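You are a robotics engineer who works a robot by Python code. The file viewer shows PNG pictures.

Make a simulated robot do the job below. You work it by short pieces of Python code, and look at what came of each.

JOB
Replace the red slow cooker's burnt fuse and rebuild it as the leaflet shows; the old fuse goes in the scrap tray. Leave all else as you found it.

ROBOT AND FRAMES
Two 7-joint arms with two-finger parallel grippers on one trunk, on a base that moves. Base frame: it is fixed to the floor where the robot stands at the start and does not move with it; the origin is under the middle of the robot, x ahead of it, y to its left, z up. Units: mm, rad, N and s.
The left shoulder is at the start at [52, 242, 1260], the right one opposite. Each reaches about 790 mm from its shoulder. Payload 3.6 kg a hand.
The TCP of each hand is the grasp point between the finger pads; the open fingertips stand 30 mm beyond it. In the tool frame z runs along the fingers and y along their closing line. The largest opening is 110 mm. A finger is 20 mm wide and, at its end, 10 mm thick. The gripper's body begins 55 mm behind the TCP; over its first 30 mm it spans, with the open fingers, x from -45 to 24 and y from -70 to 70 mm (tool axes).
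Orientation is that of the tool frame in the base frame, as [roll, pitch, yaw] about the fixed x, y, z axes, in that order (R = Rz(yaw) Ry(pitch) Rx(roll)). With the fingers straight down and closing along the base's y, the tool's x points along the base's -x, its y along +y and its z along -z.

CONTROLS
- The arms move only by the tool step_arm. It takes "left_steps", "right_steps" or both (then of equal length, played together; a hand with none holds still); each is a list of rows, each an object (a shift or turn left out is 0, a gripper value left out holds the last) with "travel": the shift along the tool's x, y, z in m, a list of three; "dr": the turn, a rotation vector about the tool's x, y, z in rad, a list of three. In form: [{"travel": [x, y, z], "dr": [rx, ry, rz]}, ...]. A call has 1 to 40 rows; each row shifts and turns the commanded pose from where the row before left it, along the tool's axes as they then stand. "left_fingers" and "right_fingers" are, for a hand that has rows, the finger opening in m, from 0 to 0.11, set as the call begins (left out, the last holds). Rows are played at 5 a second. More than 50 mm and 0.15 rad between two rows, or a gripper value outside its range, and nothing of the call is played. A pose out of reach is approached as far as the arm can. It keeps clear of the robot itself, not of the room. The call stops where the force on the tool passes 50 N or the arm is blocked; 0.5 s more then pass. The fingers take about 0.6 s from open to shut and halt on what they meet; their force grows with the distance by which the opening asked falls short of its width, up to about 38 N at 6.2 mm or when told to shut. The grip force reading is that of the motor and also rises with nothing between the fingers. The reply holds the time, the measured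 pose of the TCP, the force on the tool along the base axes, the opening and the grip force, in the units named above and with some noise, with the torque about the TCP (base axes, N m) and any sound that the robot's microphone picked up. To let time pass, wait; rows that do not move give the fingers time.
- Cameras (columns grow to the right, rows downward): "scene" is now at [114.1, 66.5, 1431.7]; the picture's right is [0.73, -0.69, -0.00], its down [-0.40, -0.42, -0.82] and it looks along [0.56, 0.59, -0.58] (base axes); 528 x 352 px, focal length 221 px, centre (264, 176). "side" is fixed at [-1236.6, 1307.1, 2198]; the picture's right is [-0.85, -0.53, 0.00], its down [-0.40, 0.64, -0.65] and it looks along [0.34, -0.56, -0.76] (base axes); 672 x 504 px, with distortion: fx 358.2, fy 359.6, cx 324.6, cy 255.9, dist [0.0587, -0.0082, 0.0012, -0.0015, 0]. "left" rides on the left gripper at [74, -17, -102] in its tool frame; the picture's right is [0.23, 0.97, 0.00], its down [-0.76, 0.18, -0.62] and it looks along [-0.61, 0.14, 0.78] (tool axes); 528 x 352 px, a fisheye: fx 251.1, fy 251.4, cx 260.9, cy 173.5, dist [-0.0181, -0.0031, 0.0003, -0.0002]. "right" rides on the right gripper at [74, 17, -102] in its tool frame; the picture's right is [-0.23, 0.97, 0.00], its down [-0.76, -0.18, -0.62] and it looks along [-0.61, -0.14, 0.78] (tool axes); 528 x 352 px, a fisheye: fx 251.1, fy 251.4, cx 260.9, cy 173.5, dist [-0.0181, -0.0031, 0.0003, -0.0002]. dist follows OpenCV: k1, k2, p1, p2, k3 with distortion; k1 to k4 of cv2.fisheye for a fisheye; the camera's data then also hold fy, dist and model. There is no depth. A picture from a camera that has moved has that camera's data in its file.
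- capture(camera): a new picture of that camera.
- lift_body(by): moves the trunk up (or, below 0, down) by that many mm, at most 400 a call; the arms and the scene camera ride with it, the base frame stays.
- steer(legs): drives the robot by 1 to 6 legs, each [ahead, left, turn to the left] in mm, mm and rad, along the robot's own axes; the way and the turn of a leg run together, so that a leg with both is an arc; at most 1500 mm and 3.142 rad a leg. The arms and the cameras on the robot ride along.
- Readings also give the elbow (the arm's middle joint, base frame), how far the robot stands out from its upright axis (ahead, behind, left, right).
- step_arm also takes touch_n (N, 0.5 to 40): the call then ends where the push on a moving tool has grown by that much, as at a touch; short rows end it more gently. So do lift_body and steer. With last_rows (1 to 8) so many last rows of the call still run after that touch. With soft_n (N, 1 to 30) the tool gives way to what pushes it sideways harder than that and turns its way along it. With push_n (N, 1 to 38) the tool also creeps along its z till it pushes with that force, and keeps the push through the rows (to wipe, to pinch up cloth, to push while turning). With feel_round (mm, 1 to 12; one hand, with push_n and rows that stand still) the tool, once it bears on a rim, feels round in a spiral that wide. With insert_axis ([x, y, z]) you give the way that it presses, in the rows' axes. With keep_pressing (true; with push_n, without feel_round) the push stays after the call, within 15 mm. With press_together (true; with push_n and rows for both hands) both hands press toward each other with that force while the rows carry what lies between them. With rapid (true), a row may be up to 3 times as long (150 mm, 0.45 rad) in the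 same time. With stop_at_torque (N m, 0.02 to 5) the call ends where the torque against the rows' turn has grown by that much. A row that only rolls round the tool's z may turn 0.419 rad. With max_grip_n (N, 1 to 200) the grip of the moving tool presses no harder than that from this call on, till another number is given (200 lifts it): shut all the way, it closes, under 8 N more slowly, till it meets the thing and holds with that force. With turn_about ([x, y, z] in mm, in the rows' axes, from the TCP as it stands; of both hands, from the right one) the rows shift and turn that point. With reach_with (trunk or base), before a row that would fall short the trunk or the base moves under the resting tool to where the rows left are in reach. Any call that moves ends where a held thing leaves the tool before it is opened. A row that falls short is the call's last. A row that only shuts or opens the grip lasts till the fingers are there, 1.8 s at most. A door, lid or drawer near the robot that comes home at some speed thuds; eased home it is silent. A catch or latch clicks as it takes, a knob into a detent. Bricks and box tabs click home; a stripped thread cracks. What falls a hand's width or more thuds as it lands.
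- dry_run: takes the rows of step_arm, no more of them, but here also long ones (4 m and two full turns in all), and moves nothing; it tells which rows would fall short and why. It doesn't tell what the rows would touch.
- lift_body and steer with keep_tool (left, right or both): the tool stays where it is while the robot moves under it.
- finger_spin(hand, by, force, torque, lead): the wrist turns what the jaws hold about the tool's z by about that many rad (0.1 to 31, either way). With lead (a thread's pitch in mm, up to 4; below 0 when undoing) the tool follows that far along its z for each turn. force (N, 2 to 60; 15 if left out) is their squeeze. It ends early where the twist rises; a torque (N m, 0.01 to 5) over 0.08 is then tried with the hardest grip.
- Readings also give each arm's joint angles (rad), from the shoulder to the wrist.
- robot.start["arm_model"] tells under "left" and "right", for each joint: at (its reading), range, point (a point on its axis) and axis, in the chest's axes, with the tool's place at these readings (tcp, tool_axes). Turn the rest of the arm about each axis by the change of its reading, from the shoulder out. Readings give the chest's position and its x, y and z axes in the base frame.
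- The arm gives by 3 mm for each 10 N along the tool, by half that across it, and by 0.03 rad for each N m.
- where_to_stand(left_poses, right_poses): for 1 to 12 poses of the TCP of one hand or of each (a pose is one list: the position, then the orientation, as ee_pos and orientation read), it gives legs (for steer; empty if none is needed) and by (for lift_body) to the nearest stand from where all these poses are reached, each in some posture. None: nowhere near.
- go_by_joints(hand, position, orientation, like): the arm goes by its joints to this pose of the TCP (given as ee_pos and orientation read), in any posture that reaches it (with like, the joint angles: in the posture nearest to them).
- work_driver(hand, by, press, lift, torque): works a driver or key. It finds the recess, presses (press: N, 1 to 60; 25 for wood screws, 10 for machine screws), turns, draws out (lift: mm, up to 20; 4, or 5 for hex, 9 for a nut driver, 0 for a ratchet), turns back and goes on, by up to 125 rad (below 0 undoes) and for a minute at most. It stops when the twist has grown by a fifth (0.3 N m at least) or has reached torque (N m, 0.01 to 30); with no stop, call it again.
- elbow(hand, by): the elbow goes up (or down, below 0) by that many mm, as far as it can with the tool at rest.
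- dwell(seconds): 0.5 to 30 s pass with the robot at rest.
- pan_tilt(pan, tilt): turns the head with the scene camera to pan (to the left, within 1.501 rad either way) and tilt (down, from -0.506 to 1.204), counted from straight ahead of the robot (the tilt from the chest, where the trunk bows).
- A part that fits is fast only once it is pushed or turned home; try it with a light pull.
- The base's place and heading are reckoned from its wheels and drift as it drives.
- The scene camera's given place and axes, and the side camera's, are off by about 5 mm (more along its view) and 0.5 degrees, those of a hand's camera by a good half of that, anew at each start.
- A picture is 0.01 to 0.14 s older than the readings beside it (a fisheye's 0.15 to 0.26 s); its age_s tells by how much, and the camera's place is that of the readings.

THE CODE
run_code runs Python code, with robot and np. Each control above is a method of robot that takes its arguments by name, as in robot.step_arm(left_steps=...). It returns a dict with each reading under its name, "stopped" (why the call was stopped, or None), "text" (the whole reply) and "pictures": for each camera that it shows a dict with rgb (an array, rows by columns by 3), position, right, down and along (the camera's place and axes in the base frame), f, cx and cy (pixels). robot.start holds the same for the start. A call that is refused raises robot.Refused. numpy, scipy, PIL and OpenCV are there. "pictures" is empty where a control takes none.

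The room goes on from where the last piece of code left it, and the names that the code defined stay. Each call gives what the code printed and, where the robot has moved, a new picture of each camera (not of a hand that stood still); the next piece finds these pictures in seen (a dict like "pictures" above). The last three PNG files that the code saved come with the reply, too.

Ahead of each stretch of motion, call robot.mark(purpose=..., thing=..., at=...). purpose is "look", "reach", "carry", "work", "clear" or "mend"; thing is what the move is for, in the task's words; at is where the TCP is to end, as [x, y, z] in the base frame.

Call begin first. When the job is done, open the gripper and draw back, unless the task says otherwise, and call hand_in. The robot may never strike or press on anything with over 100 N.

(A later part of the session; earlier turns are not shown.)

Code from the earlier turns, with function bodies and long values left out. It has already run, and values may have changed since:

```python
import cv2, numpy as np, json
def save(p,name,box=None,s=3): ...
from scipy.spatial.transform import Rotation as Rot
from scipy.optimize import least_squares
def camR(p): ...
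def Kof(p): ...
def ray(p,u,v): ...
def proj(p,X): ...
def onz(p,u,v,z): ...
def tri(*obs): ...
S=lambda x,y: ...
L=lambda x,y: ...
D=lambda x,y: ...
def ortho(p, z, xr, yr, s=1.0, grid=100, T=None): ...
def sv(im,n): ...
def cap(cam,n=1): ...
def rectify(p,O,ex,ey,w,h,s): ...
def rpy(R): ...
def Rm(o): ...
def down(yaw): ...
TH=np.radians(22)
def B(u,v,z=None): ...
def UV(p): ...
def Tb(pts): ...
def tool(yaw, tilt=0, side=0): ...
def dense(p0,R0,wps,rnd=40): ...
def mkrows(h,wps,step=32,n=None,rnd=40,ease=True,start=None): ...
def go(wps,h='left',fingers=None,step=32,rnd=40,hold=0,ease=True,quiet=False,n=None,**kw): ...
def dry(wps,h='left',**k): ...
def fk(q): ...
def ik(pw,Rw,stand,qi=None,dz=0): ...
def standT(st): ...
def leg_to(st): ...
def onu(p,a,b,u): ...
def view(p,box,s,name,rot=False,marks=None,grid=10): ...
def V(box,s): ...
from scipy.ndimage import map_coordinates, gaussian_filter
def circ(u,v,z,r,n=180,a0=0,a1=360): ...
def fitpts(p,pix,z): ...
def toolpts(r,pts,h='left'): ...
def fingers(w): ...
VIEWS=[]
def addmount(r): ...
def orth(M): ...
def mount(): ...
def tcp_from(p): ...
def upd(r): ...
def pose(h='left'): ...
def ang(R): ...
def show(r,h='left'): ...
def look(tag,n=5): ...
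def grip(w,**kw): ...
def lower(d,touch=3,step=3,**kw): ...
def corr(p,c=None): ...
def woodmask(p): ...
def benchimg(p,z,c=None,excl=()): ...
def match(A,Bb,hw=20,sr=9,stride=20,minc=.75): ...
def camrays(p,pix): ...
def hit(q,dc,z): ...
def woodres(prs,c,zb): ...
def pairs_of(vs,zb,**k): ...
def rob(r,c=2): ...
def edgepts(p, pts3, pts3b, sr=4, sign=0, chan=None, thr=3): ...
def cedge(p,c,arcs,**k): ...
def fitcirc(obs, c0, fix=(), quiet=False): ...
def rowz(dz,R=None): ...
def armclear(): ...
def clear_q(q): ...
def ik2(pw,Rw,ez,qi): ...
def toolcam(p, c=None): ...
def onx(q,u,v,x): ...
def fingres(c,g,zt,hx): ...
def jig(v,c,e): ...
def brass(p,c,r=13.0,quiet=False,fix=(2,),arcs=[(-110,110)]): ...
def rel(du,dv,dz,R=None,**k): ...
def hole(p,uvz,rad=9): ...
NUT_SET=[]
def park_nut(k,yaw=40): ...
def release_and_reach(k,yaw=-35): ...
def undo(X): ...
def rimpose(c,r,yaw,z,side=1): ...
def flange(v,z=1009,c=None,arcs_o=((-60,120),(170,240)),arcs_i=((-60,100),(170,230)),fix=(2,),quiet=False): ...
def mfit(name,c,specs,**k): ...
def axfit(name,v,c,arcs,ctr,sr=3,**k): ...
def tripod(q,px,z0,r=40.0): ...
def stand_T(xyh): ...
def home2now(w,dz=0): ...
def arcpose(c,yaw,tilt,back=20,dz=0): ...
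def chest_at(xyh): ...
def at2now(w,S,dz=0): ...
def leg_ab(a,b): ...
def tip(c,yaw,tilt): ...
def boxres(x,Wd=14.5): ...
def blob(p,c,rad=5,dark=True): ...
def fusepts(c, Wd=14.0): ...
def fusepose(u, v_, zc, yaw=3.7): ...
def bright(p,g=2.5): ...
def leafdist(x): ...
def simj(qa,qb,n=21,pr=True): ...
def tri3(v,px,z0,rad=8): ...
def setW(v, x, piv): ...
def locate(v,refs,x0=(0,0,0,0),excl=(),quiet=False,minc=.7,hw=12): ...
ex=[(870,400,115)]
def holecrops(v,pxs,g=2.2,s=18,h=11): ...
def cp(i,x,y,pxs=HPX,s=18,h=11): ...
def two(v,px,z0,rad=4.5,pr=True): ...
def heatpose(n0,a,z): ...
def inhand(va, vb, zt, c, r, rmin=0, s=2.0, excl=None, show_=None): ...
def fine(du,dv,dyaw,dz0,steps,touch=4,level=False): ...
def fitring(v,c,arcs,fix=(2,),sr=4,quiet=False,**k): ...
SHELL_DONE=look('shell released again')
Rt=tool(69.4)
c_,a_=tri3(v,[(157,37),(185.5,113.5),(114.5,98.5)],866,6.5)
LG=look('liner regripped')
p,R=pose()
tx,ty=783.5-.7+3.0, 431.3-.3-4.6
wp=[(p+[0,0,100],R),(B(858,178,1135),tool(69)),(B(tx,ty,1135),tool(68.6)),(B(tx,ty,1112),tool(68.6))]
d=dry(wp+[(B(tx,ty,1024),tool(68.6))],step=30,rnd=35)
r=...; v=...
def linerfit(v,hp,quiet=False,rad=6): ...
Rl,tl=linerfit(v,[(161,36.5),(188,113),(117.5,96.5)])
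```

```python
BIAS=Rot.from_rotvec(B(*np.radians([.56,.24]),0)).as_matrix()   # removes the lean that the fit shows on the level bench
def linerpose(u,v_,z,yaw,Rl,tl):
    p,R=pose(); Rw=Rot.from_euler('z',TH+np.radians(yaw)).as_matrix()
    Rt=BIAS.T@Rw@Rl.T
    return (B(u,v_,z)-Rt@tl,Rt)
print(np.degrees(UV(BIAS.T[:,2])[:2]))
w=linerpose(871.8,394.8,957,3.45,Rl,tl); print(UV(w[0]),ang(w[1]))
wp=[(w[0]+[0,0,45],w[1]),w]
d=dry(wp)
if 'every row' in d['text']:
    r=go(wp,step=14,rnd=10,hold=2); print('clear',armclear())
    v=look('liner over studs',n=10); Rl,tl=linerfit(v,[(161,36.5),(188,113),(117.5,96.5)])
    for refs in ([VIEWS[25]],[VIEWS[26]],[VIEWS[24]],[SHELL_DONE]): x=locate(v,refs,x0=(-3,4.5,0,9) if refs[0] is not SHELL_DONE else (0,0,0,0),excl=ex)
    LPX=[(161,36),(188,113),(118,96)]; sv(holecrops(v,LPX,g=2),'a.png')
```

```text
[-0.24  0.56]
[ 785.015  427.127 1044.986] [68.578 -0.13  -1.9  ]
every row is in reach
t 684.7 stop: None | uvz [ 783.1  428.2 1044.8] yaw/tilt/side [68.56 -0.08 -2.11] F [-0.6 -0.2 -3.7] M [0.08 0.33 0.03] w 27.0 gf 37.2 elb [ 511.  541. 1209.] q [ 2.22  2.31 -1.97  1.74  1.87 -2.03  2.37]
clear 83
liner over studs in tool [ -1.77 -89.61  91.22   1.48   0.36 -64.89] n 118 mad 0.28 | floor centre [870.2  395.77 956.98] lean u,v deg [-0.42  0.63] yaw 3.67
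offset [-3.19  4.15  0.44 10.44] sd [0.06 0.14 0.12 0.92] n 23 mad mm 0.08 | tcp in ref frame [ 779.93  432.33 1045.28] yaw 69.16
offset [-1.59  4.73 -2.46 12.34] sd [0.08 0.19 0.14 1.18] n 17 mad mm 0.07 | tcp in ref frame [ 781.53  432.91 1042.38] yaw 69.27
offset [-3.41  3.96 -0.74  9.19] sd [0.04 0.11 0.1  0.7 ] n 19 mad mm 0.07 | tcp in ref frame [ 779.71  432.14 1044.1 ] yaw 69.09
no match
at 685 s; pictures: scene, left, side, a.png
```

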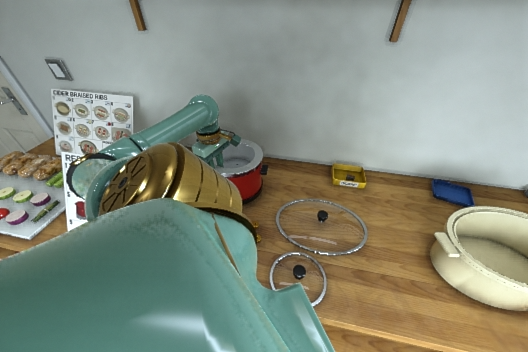

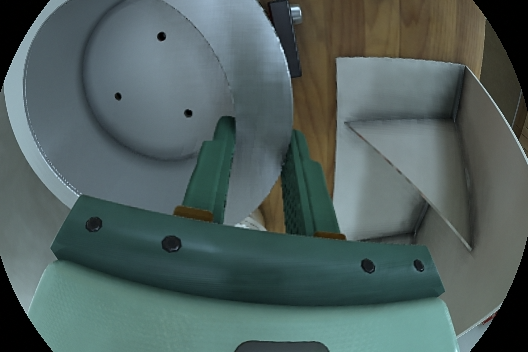

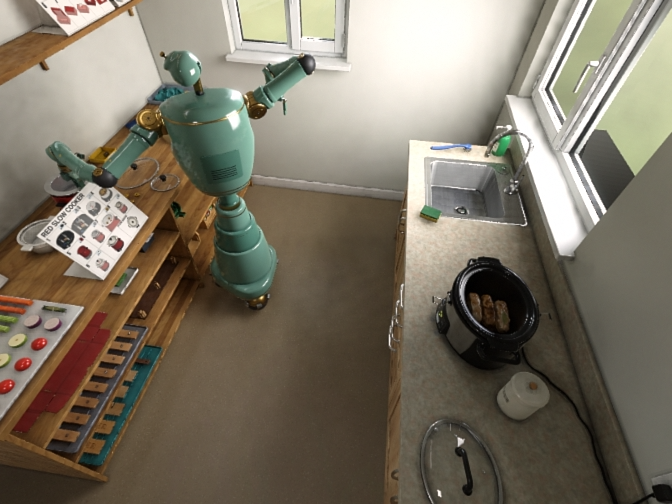

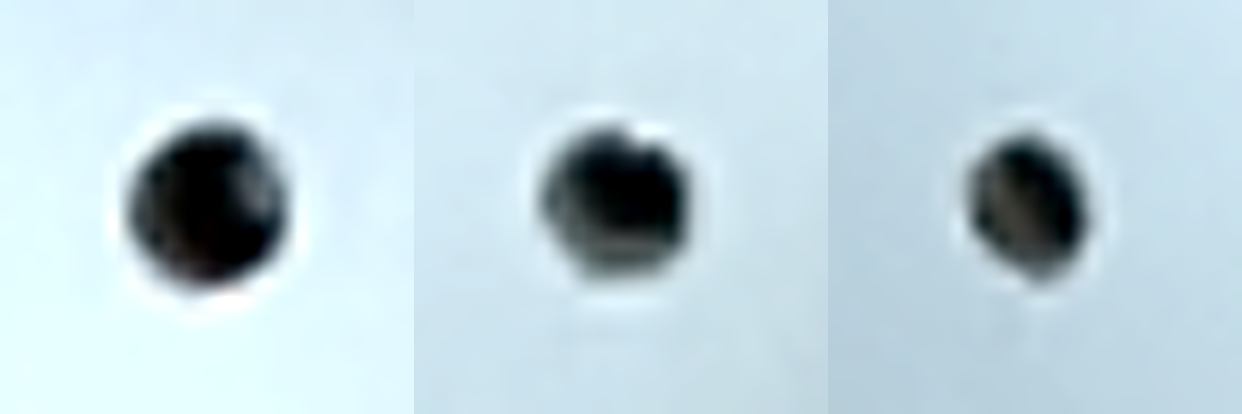

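```python
p,R=pose(); fc=p+R@tl
for i in (24,25):
    w=VIEWS[i]; q=corr(w); pr=proj(q,[B(869.8+40*np.cos(a),400.3+40*np.sin(a),936) for a in np.radians([244,124,4])]); print(pr.round(1))
    co,ci=flange(w,z=1010,c=(870,400),arcs_o=((185,250),(-30,90)),arcs_i=((185,260),(-60,90)),fix=(3,))
    sv(holecrops(w,pr,g=1.6),'a%d.png'%i); globals()['pr%d'%i]=pr
    x=locate(v,[w],x0=(-3,4.5,0,9),excl=ex,quiet=True); Wq=setW(v,x,p)['W']; print('liner floor centre in frame',i,UV(Wq[0]@fc+Wq[1]).round(2))
# where the tips should show now, for a few assumed centres
q=corr(v); zf=fc[2]
for c in ((871.8,394.8),(872.8,395.3),(870.2,395.8)):
    print(c,(proj(q,[B(c[0]+40*np.cos(a),c[1]+40*np.sin(a),946) for a in np.radians([243.5,123.5,3.5])])-np.array([blob(v,a,6) for a in LPX])).round(1).tolist())
```

```text
[[176.8  25.8]
 [196.1  90. ]
 [135.1  75.7]]
[ 870.05  400.74 1008.8   106.5 ] n 54 mad 0.18
[ 869.68  400.58 1008.73   78.7 ] n 71 mad 0.2
liner floor centre in frame 24 [867.09 400.53 956.23]
[[159.4  33.7]
 [185.5 110.8]
 [114.8  93.6]]
[ 870.76  400.9  1011.82  106.5 ] n 37 mad 0.19
[ 870.63  400.61 1011.31   78.7 ] n 53 mad 0.18
liner floor centre in frame 25 [867.34 400.83 957.42]
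(871.8, 394.8) [[3.0, -2.4], [1.1, -5.5], [3.9, -5.2]]
(872.8, 395.3) [[2.1, -1.5], [0.3, -4.8], [3.3, -4.4]]
(870.2, 395.8) [[5.0, -1.8], [3.1, -4.8], [5.6, -4.6]]
at 685 s; pictures: a24.png, a25.png
```

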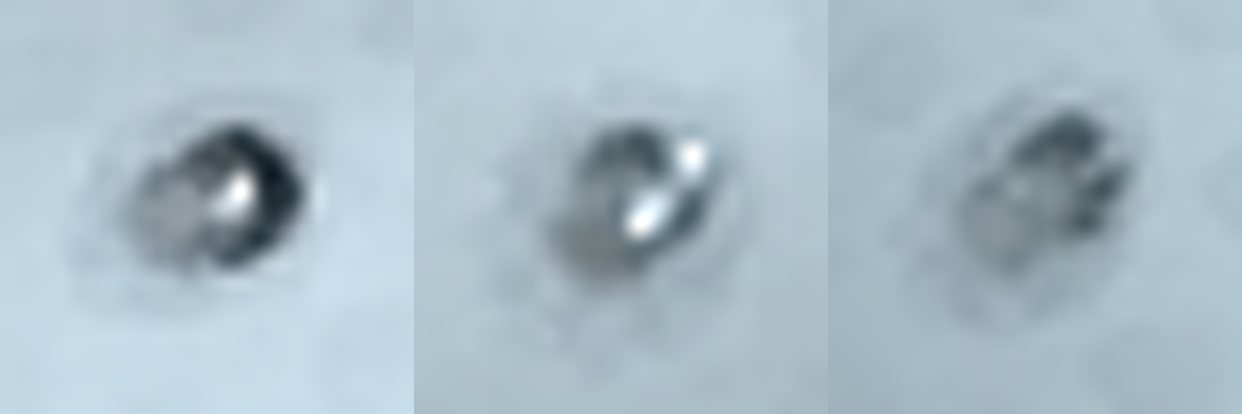

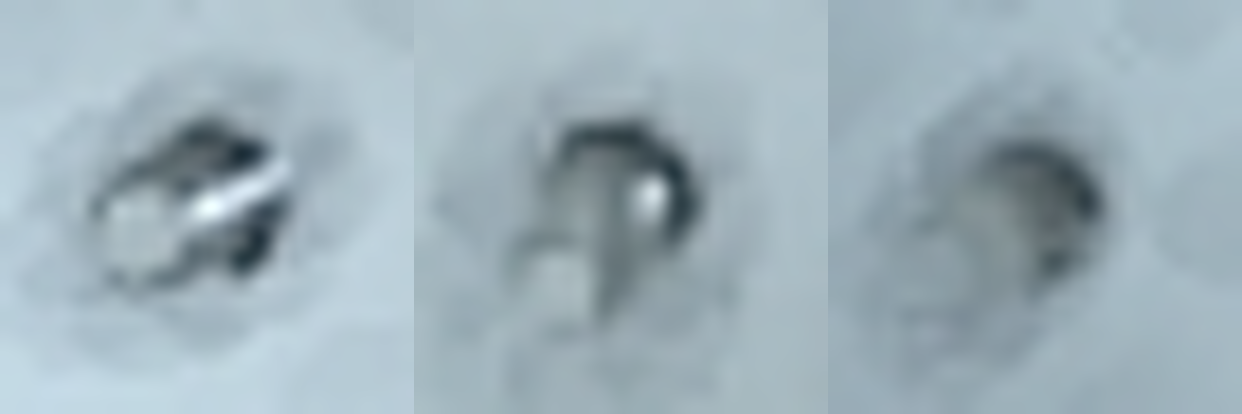

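```python
r=fine(2.45,.1,-.25,-2.5,[1.5]*6+[2.2]*7,touch=4); print('clear',armclear())
v=look('liner lowered',n=10); Rl,tl=linerfit(v,None)
x=locate(v,[VIEWS[25]],x0=(-3,4.5,0,9),excl=ex)
sv(holecrops(v,LPX,g=1.6),'a.png')
```

```text
t 688.3 stop: stopped in row 14 (left hand): the force on the tool changed by as much as was asked; the commanded pose now lies on the row's line, as far along as the tool got | uvz [ 785.6  427.4 1021. ] yaw/tilt/side [68.59 -0.   -2.42] F [-1.1 -1.1 -1.7] M [ 0.09  0.22 -0.03] w 27.0 gf 37.9 elb [ 508.  538. 1196.] q [ 2.29  2.34 -2.04  1.7   1.78 -1.99  2.31]
  >> stopped in row 14 (left hand): the force on the tool changed by as much as was asked; the commanded pose now lies on the row's line, as far along as the tool got
sunk 23.9
clear 64
liner lowered in tool [  -2.12  -90.23   92.      1.38    0.02 -356.77] n 118 mad 0.22 | floor centre [873.95 395.07 932.85] lean u,v deg [-0.96  0.39] yaw 71.82
offset [-3.68  4.98  1.39  7.65] sd [0.05 0.13 0.1  0.85] n 23 mad mm 0.05 | tcp in ref frame [ 781.95  432.39 1022.36] yaw 69.03
at 688 s; pictures: scene, left, side, a.png
```

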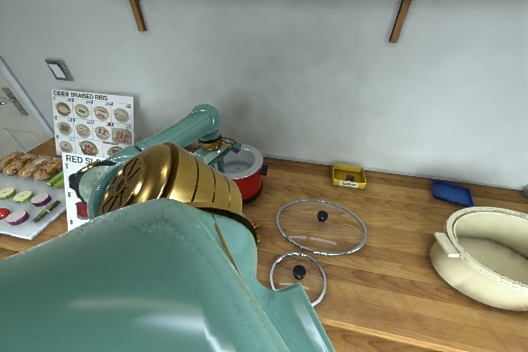

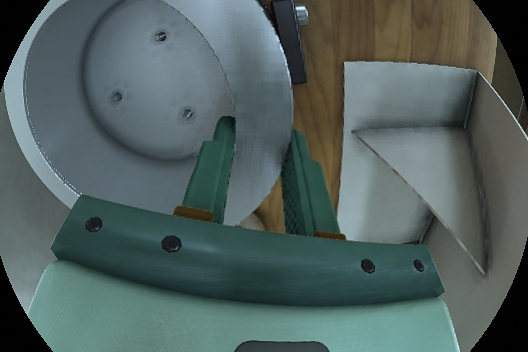

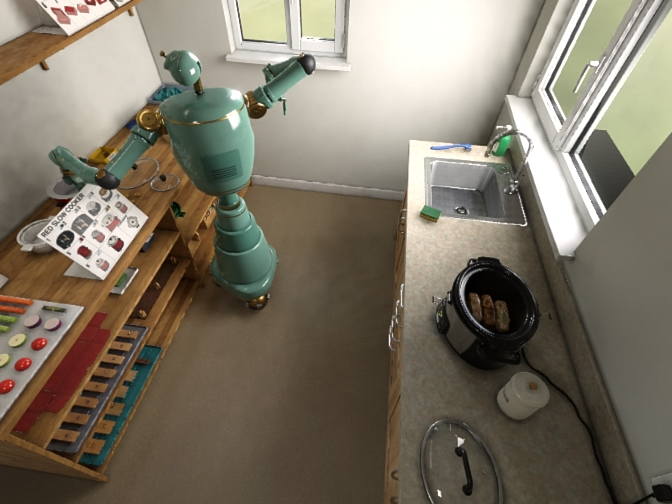

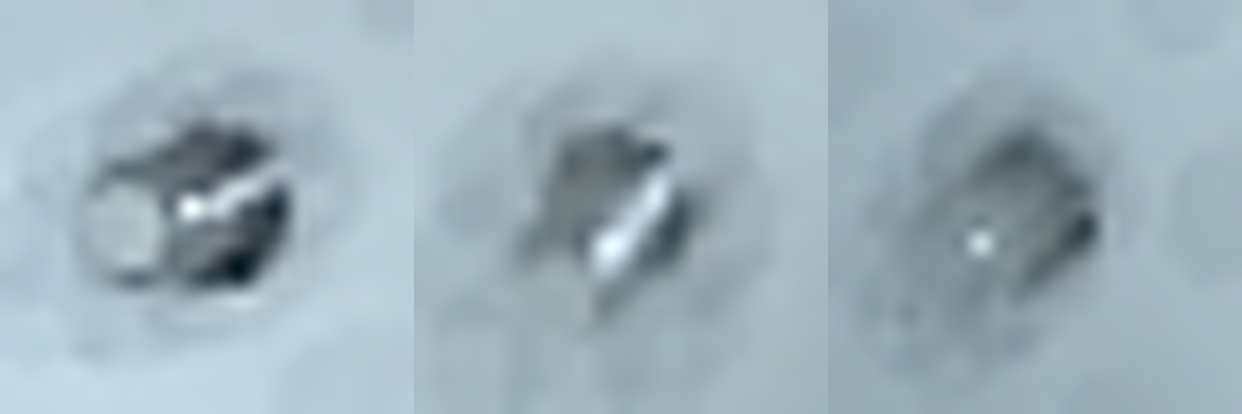

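```python
p,R=pose()
robot.mark(purpose='clear',thing='liner',at=list(map(float,B(785,420,1075))))
r=grip(43)
wp=[(p+[0,0,30],R),(B(785,420,1075),tool(66))]
r=go(wp,step=25,rnd=10); print('clear',armclear())
r=upd(robot.elbow(hand='left',by=200)); show(r); print('clear',armclear())
LINER_DONE=v=look('liner in place',n=8)
co,ci=flange(v,z=1009,c=(873,395),arcs_o=((185,250),(-30,90)),arcs_i=((185,260),(-60,90)),fix=(3,))
view(bright(corr(v),1.3),(90,0,260,130),6,'a.png')
```

```text
t 688.9 stop: None | uvz [ 785.8  427.5 1020.6] yaw/tilt/side [68.6   0.01 -2.34] F [-0.2  0.2  0.2] M [-0.    0.04  0.02] w 42.8 gf 0.1 elb [ 511.  535. 1194.] q [ 2.29  2.34 -2.05  1.7   1.78 -1.99  2.31]
t 690.3 stop: None | uvz [ 786.4  419.5 1075.7] yaw/tilt/side [65.7  -0.25  0.27] F [0.2 1.1 0.5] M [ 0.01 -0.02 -0.03] w 42.8 gf 0.1 elb [ 527.  543. 1238.] q [ 2.13  2.24 -1.9   1.73  2.01 -2.11  2.4 ]
clear 111
t 692.4 stop: None | uvz [ 787.  419. 1076.] yaw/tilt/side [65.63 -0.24  0.26] F [0.3 0.1 0. ] M [ 0.04 -0.01 -0.01] w 42.8 gf 0.1 elb [ 570.  511. 1436.] q [ 0.8   2.13 -1.48  1.73  2.25 -1.07  1.93]
clear 129
[ 874.79  393.94 1010.12  106.5 ] n 55 mad 0.17
[ 874.47  393.99 1009.75   78.7 ] n 82 mad 0.21
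at 692 s; pictures: scene, left, side, a.png
```

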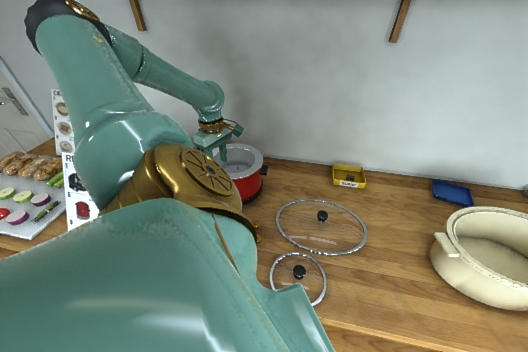

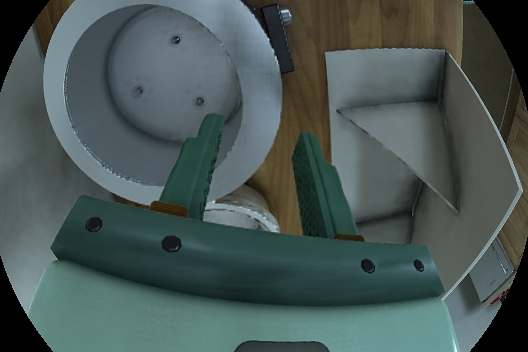

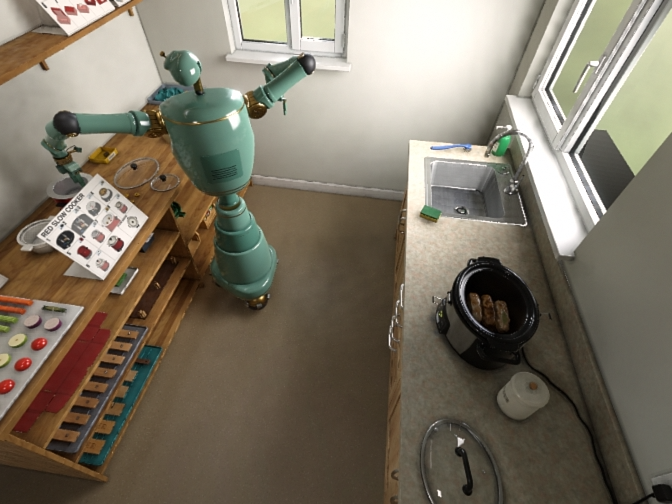

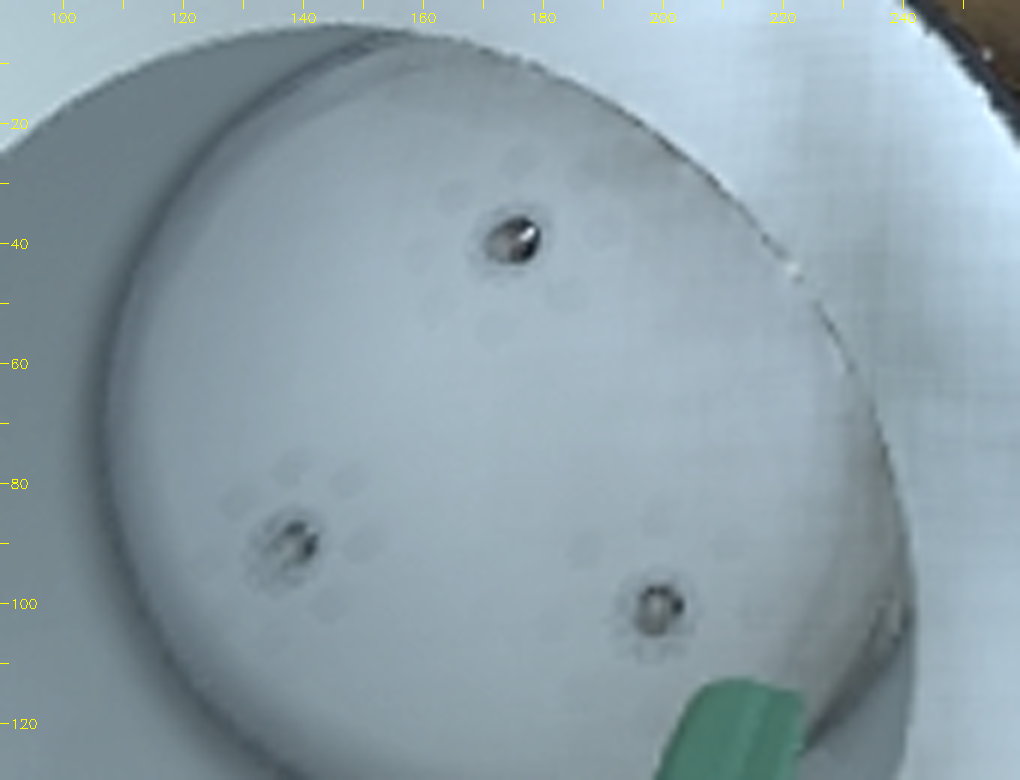

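```python
def to_nut(k,yaw,first=()):
    n=NUT_SET[k]; u,v_=n[0]+2,n[1]-3.2
    robot.mark(purpose='reach',thing='thumb nut',at=list(map(float,B(u,v_,894))))
    wp=list(first)+[(B(u+25,v_+22,1055),tool(yaw)),(B(u,v_,975),tool(yaw)),(B(u,v_,925),tool(yaw))]
    d=dry(wp,step=32,rnd=28)
    if 'every row' not in d['text']: return
    r=go(wp,step=32,rnd=28,hold=2,fingers=36); print('clear',armclear())
    v=look('over parked nut %d'%k); q=corr(v)
    h=hole(v,(u,v_,876),rad=8); X=UV(onz(q,*h,876)); c=brass(v,X,r=12.6,fix=(3,),arcs=[(yaw-100,yaw+100)])
    print('nut hole',X.round(2),'tcp',UV(pose()[0]).round(2))
    view(q,(190,50,330,180),7,'a.png',marks=[(circ(*c),(255,0,0))]); return v,h,c
v,h,c=to_nut(2,45)
```

```text
every row is in reach
t 695.1 stop: None | uvz [702.9 282.9 924.5] yaw/tilt/side [45.18  0.18 -0.19] F [0.5 0.7 0.7] M [ 0.01 -0.01 -0.02] w 36.0 gf 0.0 elb [ 642.  451. 1344.] q [ 0.56  1.71 -1.43  1.95  1.48 -0.79  2.4 ]
clear 106
[703.59 280.93 878.72  12.6 ] n 80 mad 0.07
nut hole [704.39 282.14 876.  ] tcp [702.9  282.95 924.5 ]
at 695 s; pictures: scene, left, side, a.png
```

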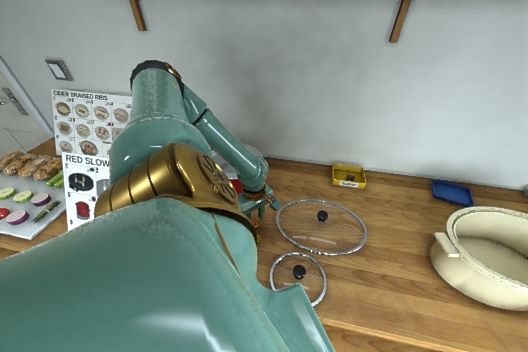

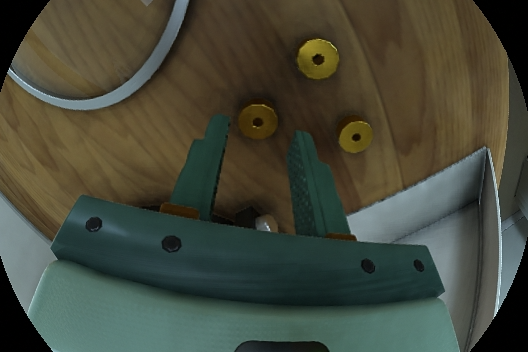

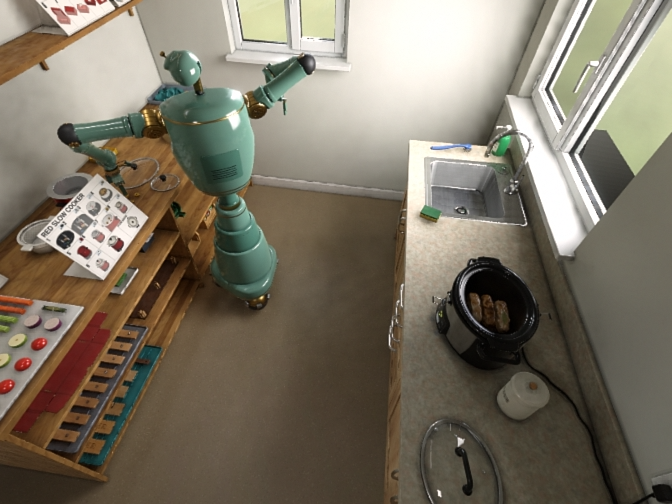

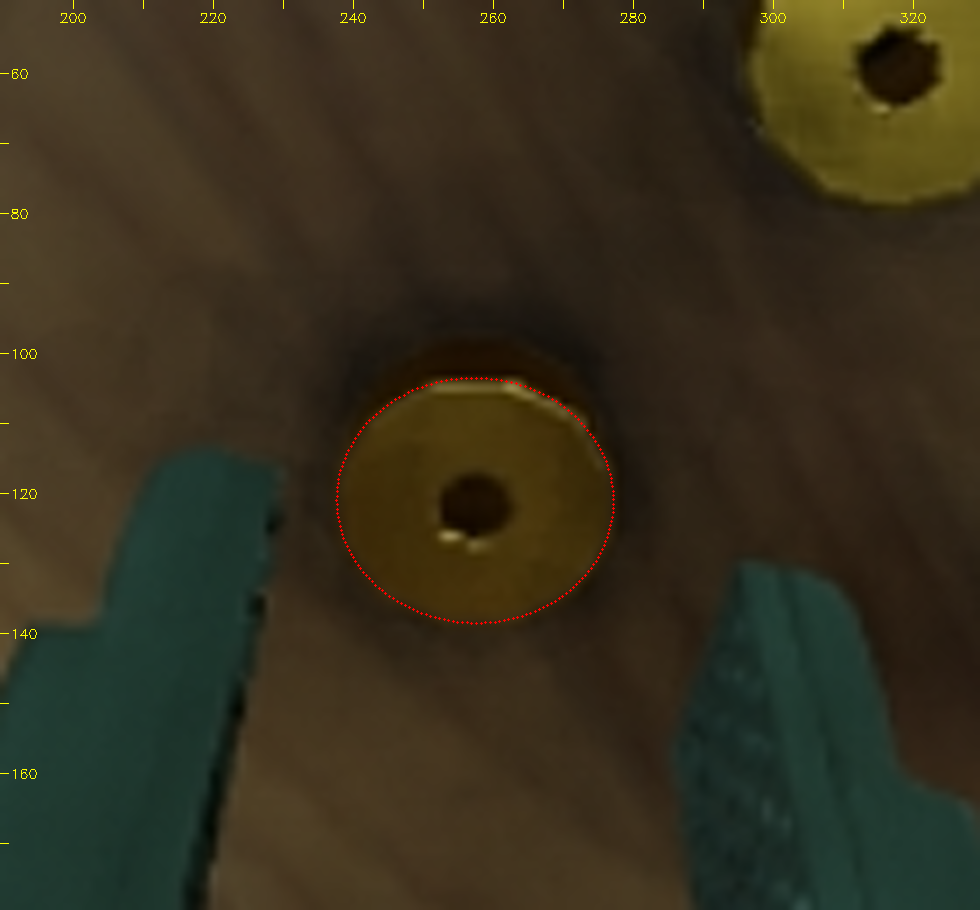

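```python
for i in (15,18,19,21,23):
    w=VIEWS[i]; pw,Rw=tcp_from(w); h_=blob(w,(259.3,147),8); o,d_=ray(toolcam(w),*h_); zt=(o+d_*(0-o[0])/d_[0])
    X=UV(pw+Rw@zt); yw=ang(Rw)[0]
    cc=brass(w,X,r=12.6,fix=(2,),arcs=[(yw-60,yw+60),(yw+125,yw+235)],quiet=True)
    print(i,w['tag'],'w',w['w'],'hole px',h_.round(1),'on-axis point',zt.round(2),'circle',(cc-[*X,0]).round(2),'tcp z',pw[2].round(1))
print(UV(pose()[0]))
for arcs in ([(45-60,45+60),(45+125,45+235)],[(45-100,45+100)],[(45-180,45+180)]):
    brass(v,c,r=12.6,fix=(3,),arcs=arcs)
```

```text
15 at nut0 w 34.5 hole px [260.1 145.5] on-axis point [ 0.    0.41 19.54] circle [-0.26  0.02  0.   13.18] tcp z 965.8
18 nut0 more2 w 23.3 hole px [259.8 147.6] on-axis point [ 0.    0.22 17.41] circle [ 0.43  0.01  0.   13.08] tcp z 975.5
19 nut0 on bench w 23.1 hole px [259.1 147.4] on-axis point [ 0.   -0.16 17.42] circle [-0.32 -0.26  0.   13.15] tcp z 893.9
21 nut off w 24.6 hole px [259.2 145.2] on-axis point [ 0.   -0.13 19.68] circle [-0.28 -0.26  0.   12.93] tcp z 978.6
23 nut off w 24.3 hole px [259.3 147.8] on-axis point [ 0.   -0.07 17.12] circle [ 0.08 -0.08  0.   12.71] tcp z 975.6
[702.902 282.95  924.501]
[703.2  280.51 879.67  12.6 ] n 92 mad 0.11
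[703.59 280.93 878.72  12.6 ] n 80 mad 0.07
[703.3  280.57 879.44  12.6 ] n 144 mad 0.08
at 695 s; pictures: none, as the robot has not moved
```

```python
def nut_in_tool(v,r=13.0):
    pw,Rw=tcp_from(v); h_=blob(v,(259.3,147),8); o,d_=ray(toolcam(v),*h_); zt=(o+d_*(18.3-o[2])/d_[2]); X=UV(pw+Rw@zt); yw=ang(Rw)[0]
    cc=brass(v,X,r=r,fix=(3,),arcs=[(yw-60,yw+60),(yw+125,yw+235)],quiet=True); t=Rw.T@(B(*cc[:3])-pw)
    print('hole px',h_.round(1),'at depth 18.3',zt.round(2),'circle in tool',t.round(2)); return zt,t
def take_nut(v,h,yaw):
    q=corr(v); X=UV(onz(q,*h,876)); c=brass(v,X,r=13.0,fix=(3,),arcs=[(yaw-180,yaw+180)])
    z=.5*(c[2]+876); X=UV(onz(q,*h,z)); print('nut top',X.round(2))
    r=go([(B(X[0],X[1],z+34),tool(yaw)),(B(X[0],X[1],z+18.8),tool(yaw))],step=7,rnd=4,touch_n=4,hold=1)
    w=look('astride nut'); zt,t=nut_in_tool(w)
    return w,zt,t,r
w,zt,t,r=take_nut(v,h,45)
view(corr(w),(190,90,330,200),7,'a.png')
```

```text
[704.6  282.47 874.91  13.  ] n 144 mad 0.08
nut top [704.54 282.37 875.45]
t 697.0 stop: None | uvz [704.  281.2 895.4] yaw/tilt/side [44.92 -0.18 -0.06] F [-0.3  0.8  0.9] M [0.   0.   0.01] w 36.0 gf 0.1 elb [ 650.  441. 1320.] q [ 0.53  1.63 -1.45  1.86  1.44 -0.74  2.38]
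hole px [259.7 147.6] at depth 18.3 [-0.6   0.29 18.3 ] circle in tool [-0.56  0.39 18.57]
at 697 s; pictures: scene, left, side, a.png
```

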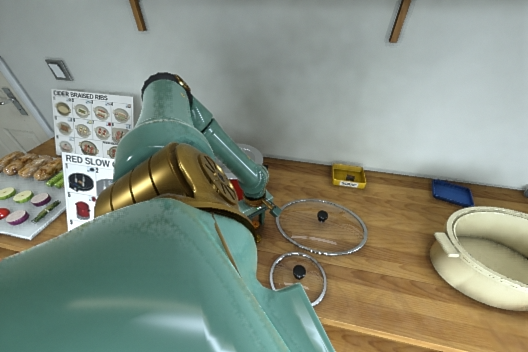

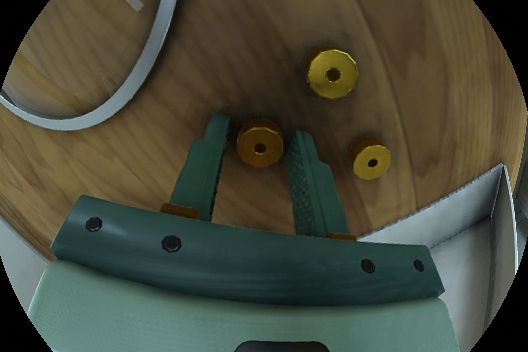

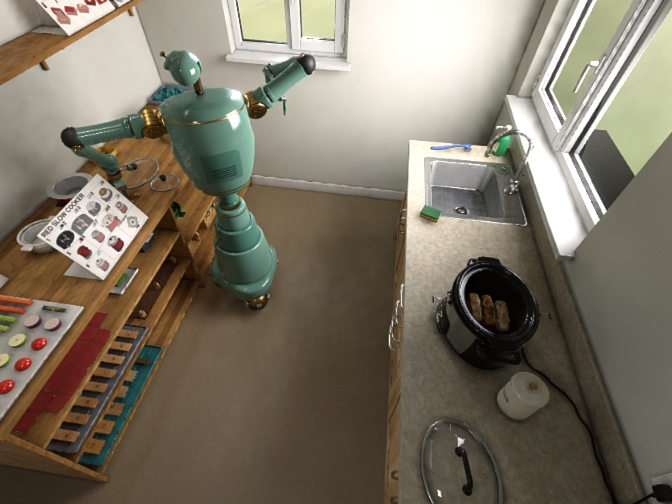

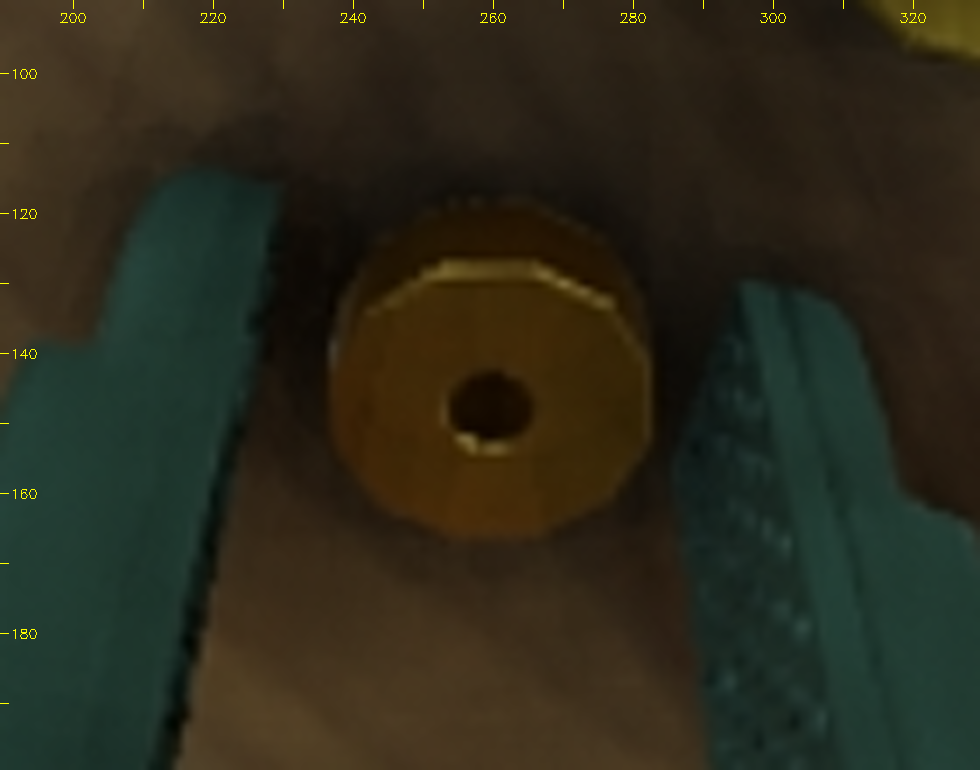

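```python
CN=np.array([873.4,394.6]); AN=3.4
def studxy(k): a=np.radians(AN+[240,120,0][k]); return CN+40*np.array([np.cos(a),np.sin(a)])
def nut_to_stud(k,yaw,z=1016):
    r=grip(0,max_grip_n=22); p,R=pose(); pu=UV(p); s=studxy(k)
    if not 22<r['left_grip_width']<27: print('grip?'); return
    robot.mark(purpose='carry',thing='thumb nut',at=list(map(float,B(*s,971))))
    wp=[(p+[0,0,80],R),(B(pu[0]+22,pu[1]+14,1066),tool(yaw)),(B(*s,1068),tool(yaw)),(B(*s,z),tool(yaw))]
    d=dry(wp+[(B(*s,965),tool(yaw))],step=30,rnd=28)
    if 'every row' not in d['text']: return
    r=go(wp,step=30,rnd=28,hold=2); print('clear',armclear())
    v=look('nut over stud %d'%k,n=10); nut_in_tool(v); q=corr(v)
    view(bright(q,1.2),(170,10,400,190),5,'a.png',marks=[(circ(*studxy(j),935,6,n=12),(255,0,0)) for j in range(3)]); return v
v=nut_to_stud(2,45)
```

```text
t 698.1 stop: None | uvz [703.9 281.4 894.7] yaw/tilt/side [44.84 -0.27  0.08] F [ 0.1 -0.6 -0.1] M [-0.02  0.01  0.01] w 24.0 gf 22.3 elb [ 652.  440. 1324.] q [ 0.53  1.63 -1.45  1.86  1.44 -0.74  2.39]
every row is in reach
t 702.0 stop: None | uvz [ 913.4  397.3 1016.5] yaw/tilt/side [45.33  0.03  0.13] F [ 0.1  0.4 -0.7] M [ 0.   -0.02  0.01] w 24.0 gf 22.8 elb [ 653.  435. 1329.] q [ 0.75  1.62 -1.32  0.96  2.35 -1.3   1.41]
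clear 181
hole px [259.  147.7] at depth 18.3 [-0.74 -0.06 18.3 ] circle in tool [ 0.05 -0.19 17.59]
at 702 s; pictures: scene, left, side, a.png
```

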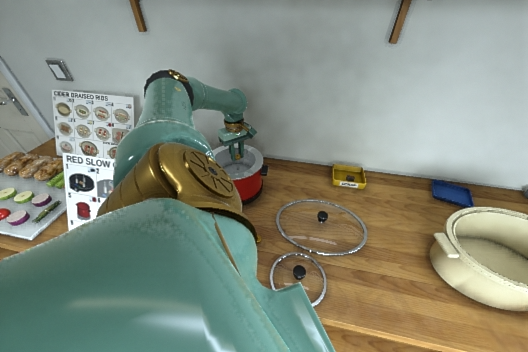

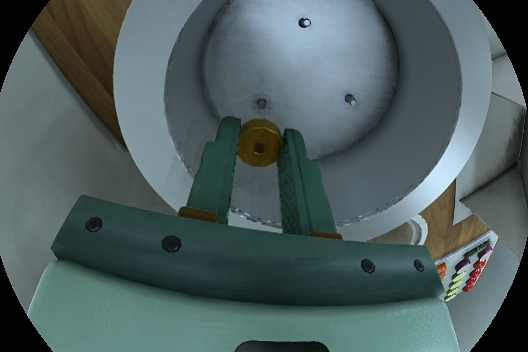

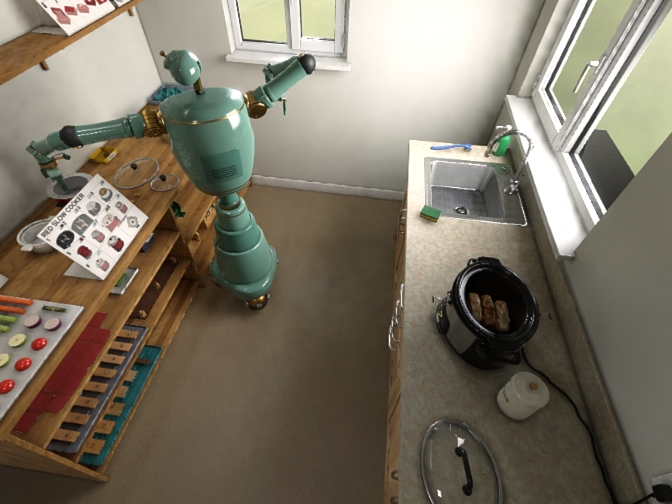

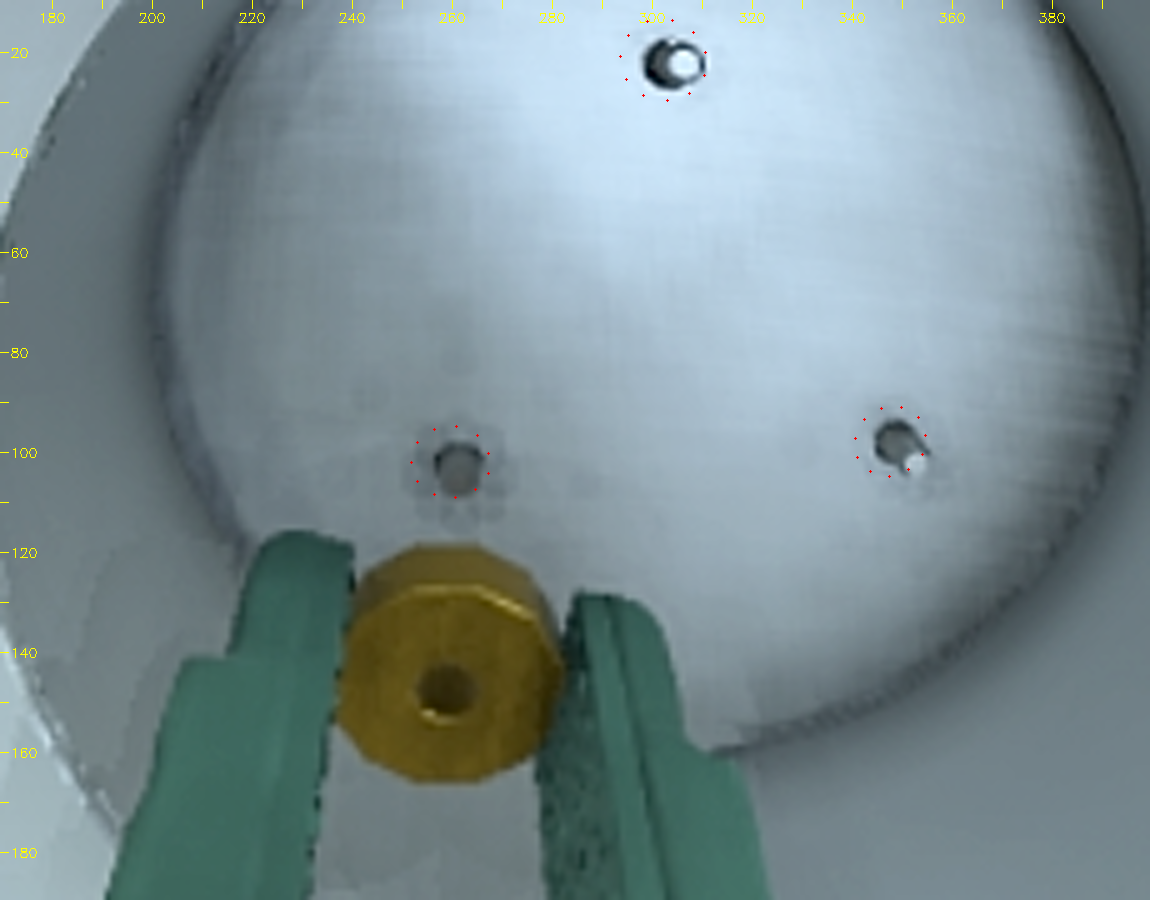

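```python
q=corr(v); f=V((170,10),5); p,R=pose()
hp=[f(669,64),f(897,442),f(459,464)]
z,c,a=tripod(q,hp,935); print('holes',[UV(onz(q,*h_,z))[:2].round(2) for h_ in hp])
tp=[blob(v,f(684,63),3.2,dark=False),blob(v,f(915,464),2.6,dark=False)]
for dz in (9,11,13):
    T_=np.array([UV(onz(q,*h_,z+dz))[:2] for h_ in tp]); d_=T_[1]-T_[0]; n2=T_.mean(0)+np.array([d_[1],-d_[0]])/np.linalg.norm(d_)*60
    print(dz,T_.round(2).tolist(),np.linalg.norm(d_).round(2),'rear stud',n2.round(2))
print('nut bottom',UV(p+R@[-.3,-.1,31]).round(2))
sv(holecrops(v,hp,g=1.3),'a.png')
```

```text
z 934.3 centre [872.61 395.69] radii [39.92 40.1  39.98] angles [3.85 3.79 3.6 ]
holes [array([855.01, 359.86]), array([850.31, 429.02]), array([912.51, 398.2 ])]
9 [[854.1, 359.46], [850.15, 429.05]] 69.71 rear stud [912.03 397.66]
11 [[854.33, 359.17], [850.43, 427.95]] 68.89 rear stud [912.28 396.96]
13 [[854.56, 358.88], [850.7, 426.85]] 68.07 rear stud [912.54 396.26]
nut bottom [913.69 397.5  985.49]
at 702 s; pictures: a.png
```

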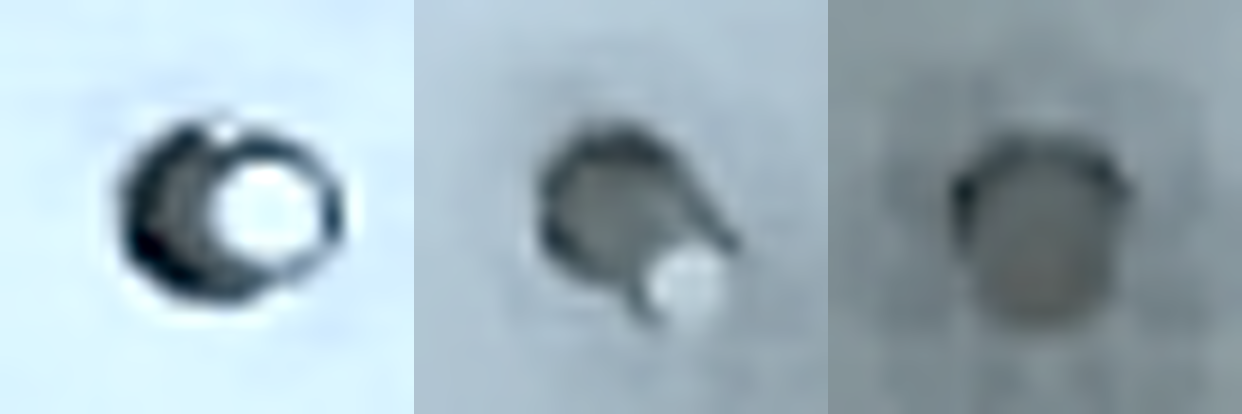

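```python
FLOOR=z; 
r=fine(-1.5,0,0,-4,[4.5]*7+[1.5]*11,touch=3,level=True)
v=look('nut on stud 2',n=6); nut_in_tool(v); print('nut bottom over floor',pose()[0][2]-31-FLOOR)
view(bright(corr(v),1.2),(170,10,400,190),5,'a.png')
```

```text
t 706.0 stop: stopped in row 17 (left hand): the force on the tool changed by as much as was asked; the commanded pose now lies on the row's line, as far along as the tool got | uvz [912.2 398.1 970.1] yaw/tilt/side [45.31  0.05  0.22] F [-0.6  0.4 -0.8] M [0.02 0.03 0.  ] w 23.5 gf 20.5 elb [ 661.  421. 1299.] q [ 0.69  1.52 -1.37  0.86  2.39 -1.2   1.32]
  >> stopped in row 17 (left hand): the force on the tool changed by as much as was asked; the commanded pose now lies on the row's line, as far along as the tool got
sunk 46.3
hole px [259.2 147.2] at depth 18.3 [-0.39 -0.02 18.3 ] circle in tool [-0.51 -0.04 18.96]
nut bottom over floor 4.851115803611151
at 706 s; pictures: scene, left, side, a.png
```

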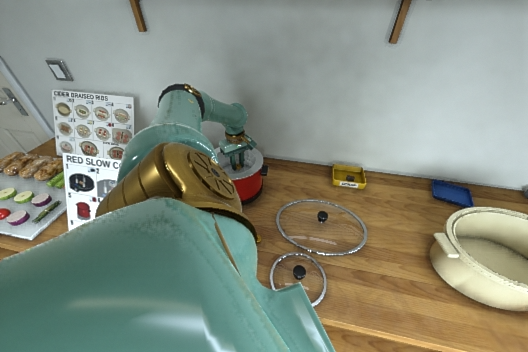

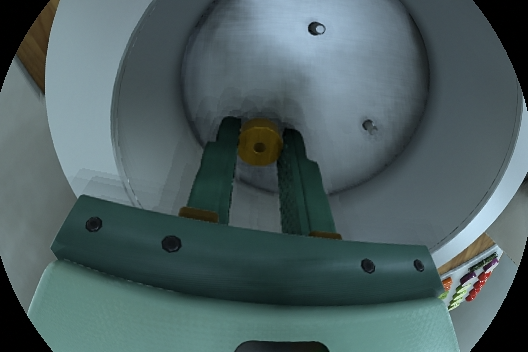

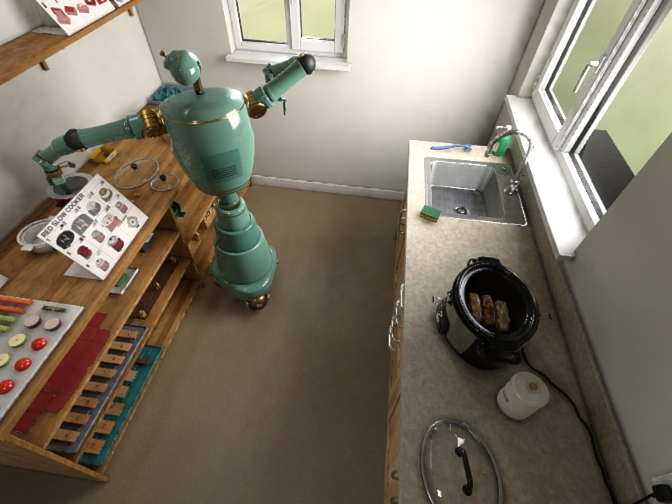

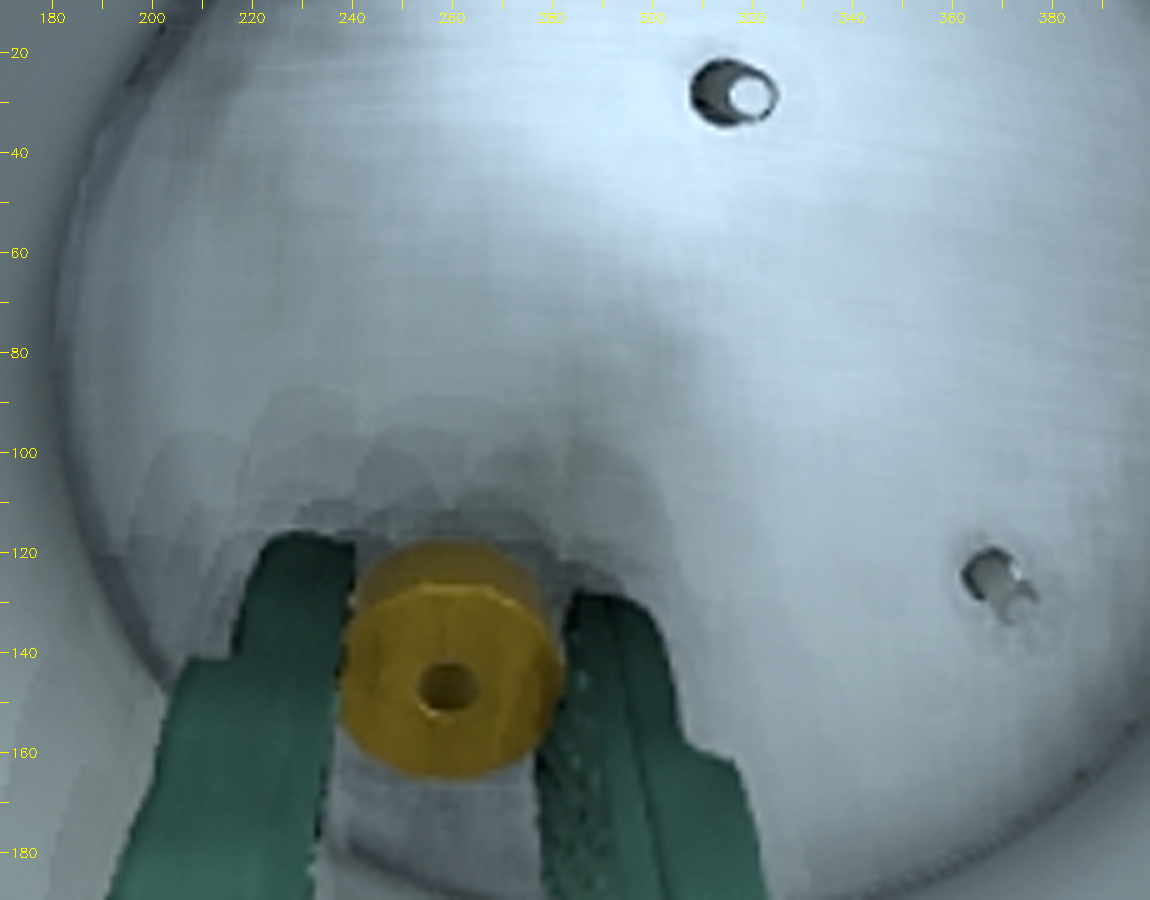

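```python
robot.mark(purpose='work',thing='thumb nut',at=list(map(float,pose()[0]-[0,0,4.5])))
r=upd(robot.finger_spin(hand='left',by=31,force=20,torque=0.4,lead=1.0)); show(r); print('clear',armclear())
v=look('nut 2 spun',n=6); nut_in_tool(v); view(bright(corr(v),1.2),(170,10,400,190),5,'a.png')
```

```text
t 772.3 stop: None | uvz [913.2 397.8 967.9] yaw/tilt/side [-175.66    0.56    0.3 ] F [-0.  -0.3 -0.4] M [ 0.01 -0.02  0.  ] w 37.5 gf 0.0 elb [ 655.  430. 1279.] q [-0.08  1.46 -0.4   0.83  2.23 -1.31 -2.48]
  >> fingers rolled: 22.689
  >> strokes: 8
clear 137
Traceback (most recent call last):
  File "code164", line 3, in <module>
    v=look('nut 2 spun',n=6); nut_in_tool(v); view(bright(corr(v),1.2),(170,10,400,190),5,'a.png')
                              ~~~~~~~~~~~^^^
  File "code160", line 3, in nut_in_tool
    cc=brass(v,X,r=r,fix=(3,),arcs=[(yw-60,yw+60),(yw+125,yw+235)],quiet=True); t=Rw.T@(B(*cc[:3])-pw)
  File "code39", line 8, in brass
    e=cedge(p,c,arcs,sign=-1,sr=4 if i==0 else 2.5,chan=(.5,.5,-1)); c=fitcirc([(p,e)],c,fix=fix,quiet=quiet or i==0)
  File "code24", line 16, in cedge
    return np.vstack([x for x in o if len(x)])
           ~~~~~~~~~^^^^^^^^^^^^^^^^^^^^^^^^^^
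ValueError: need at least one array to concatenate
at 772 s; pictures: scene, left, side
```

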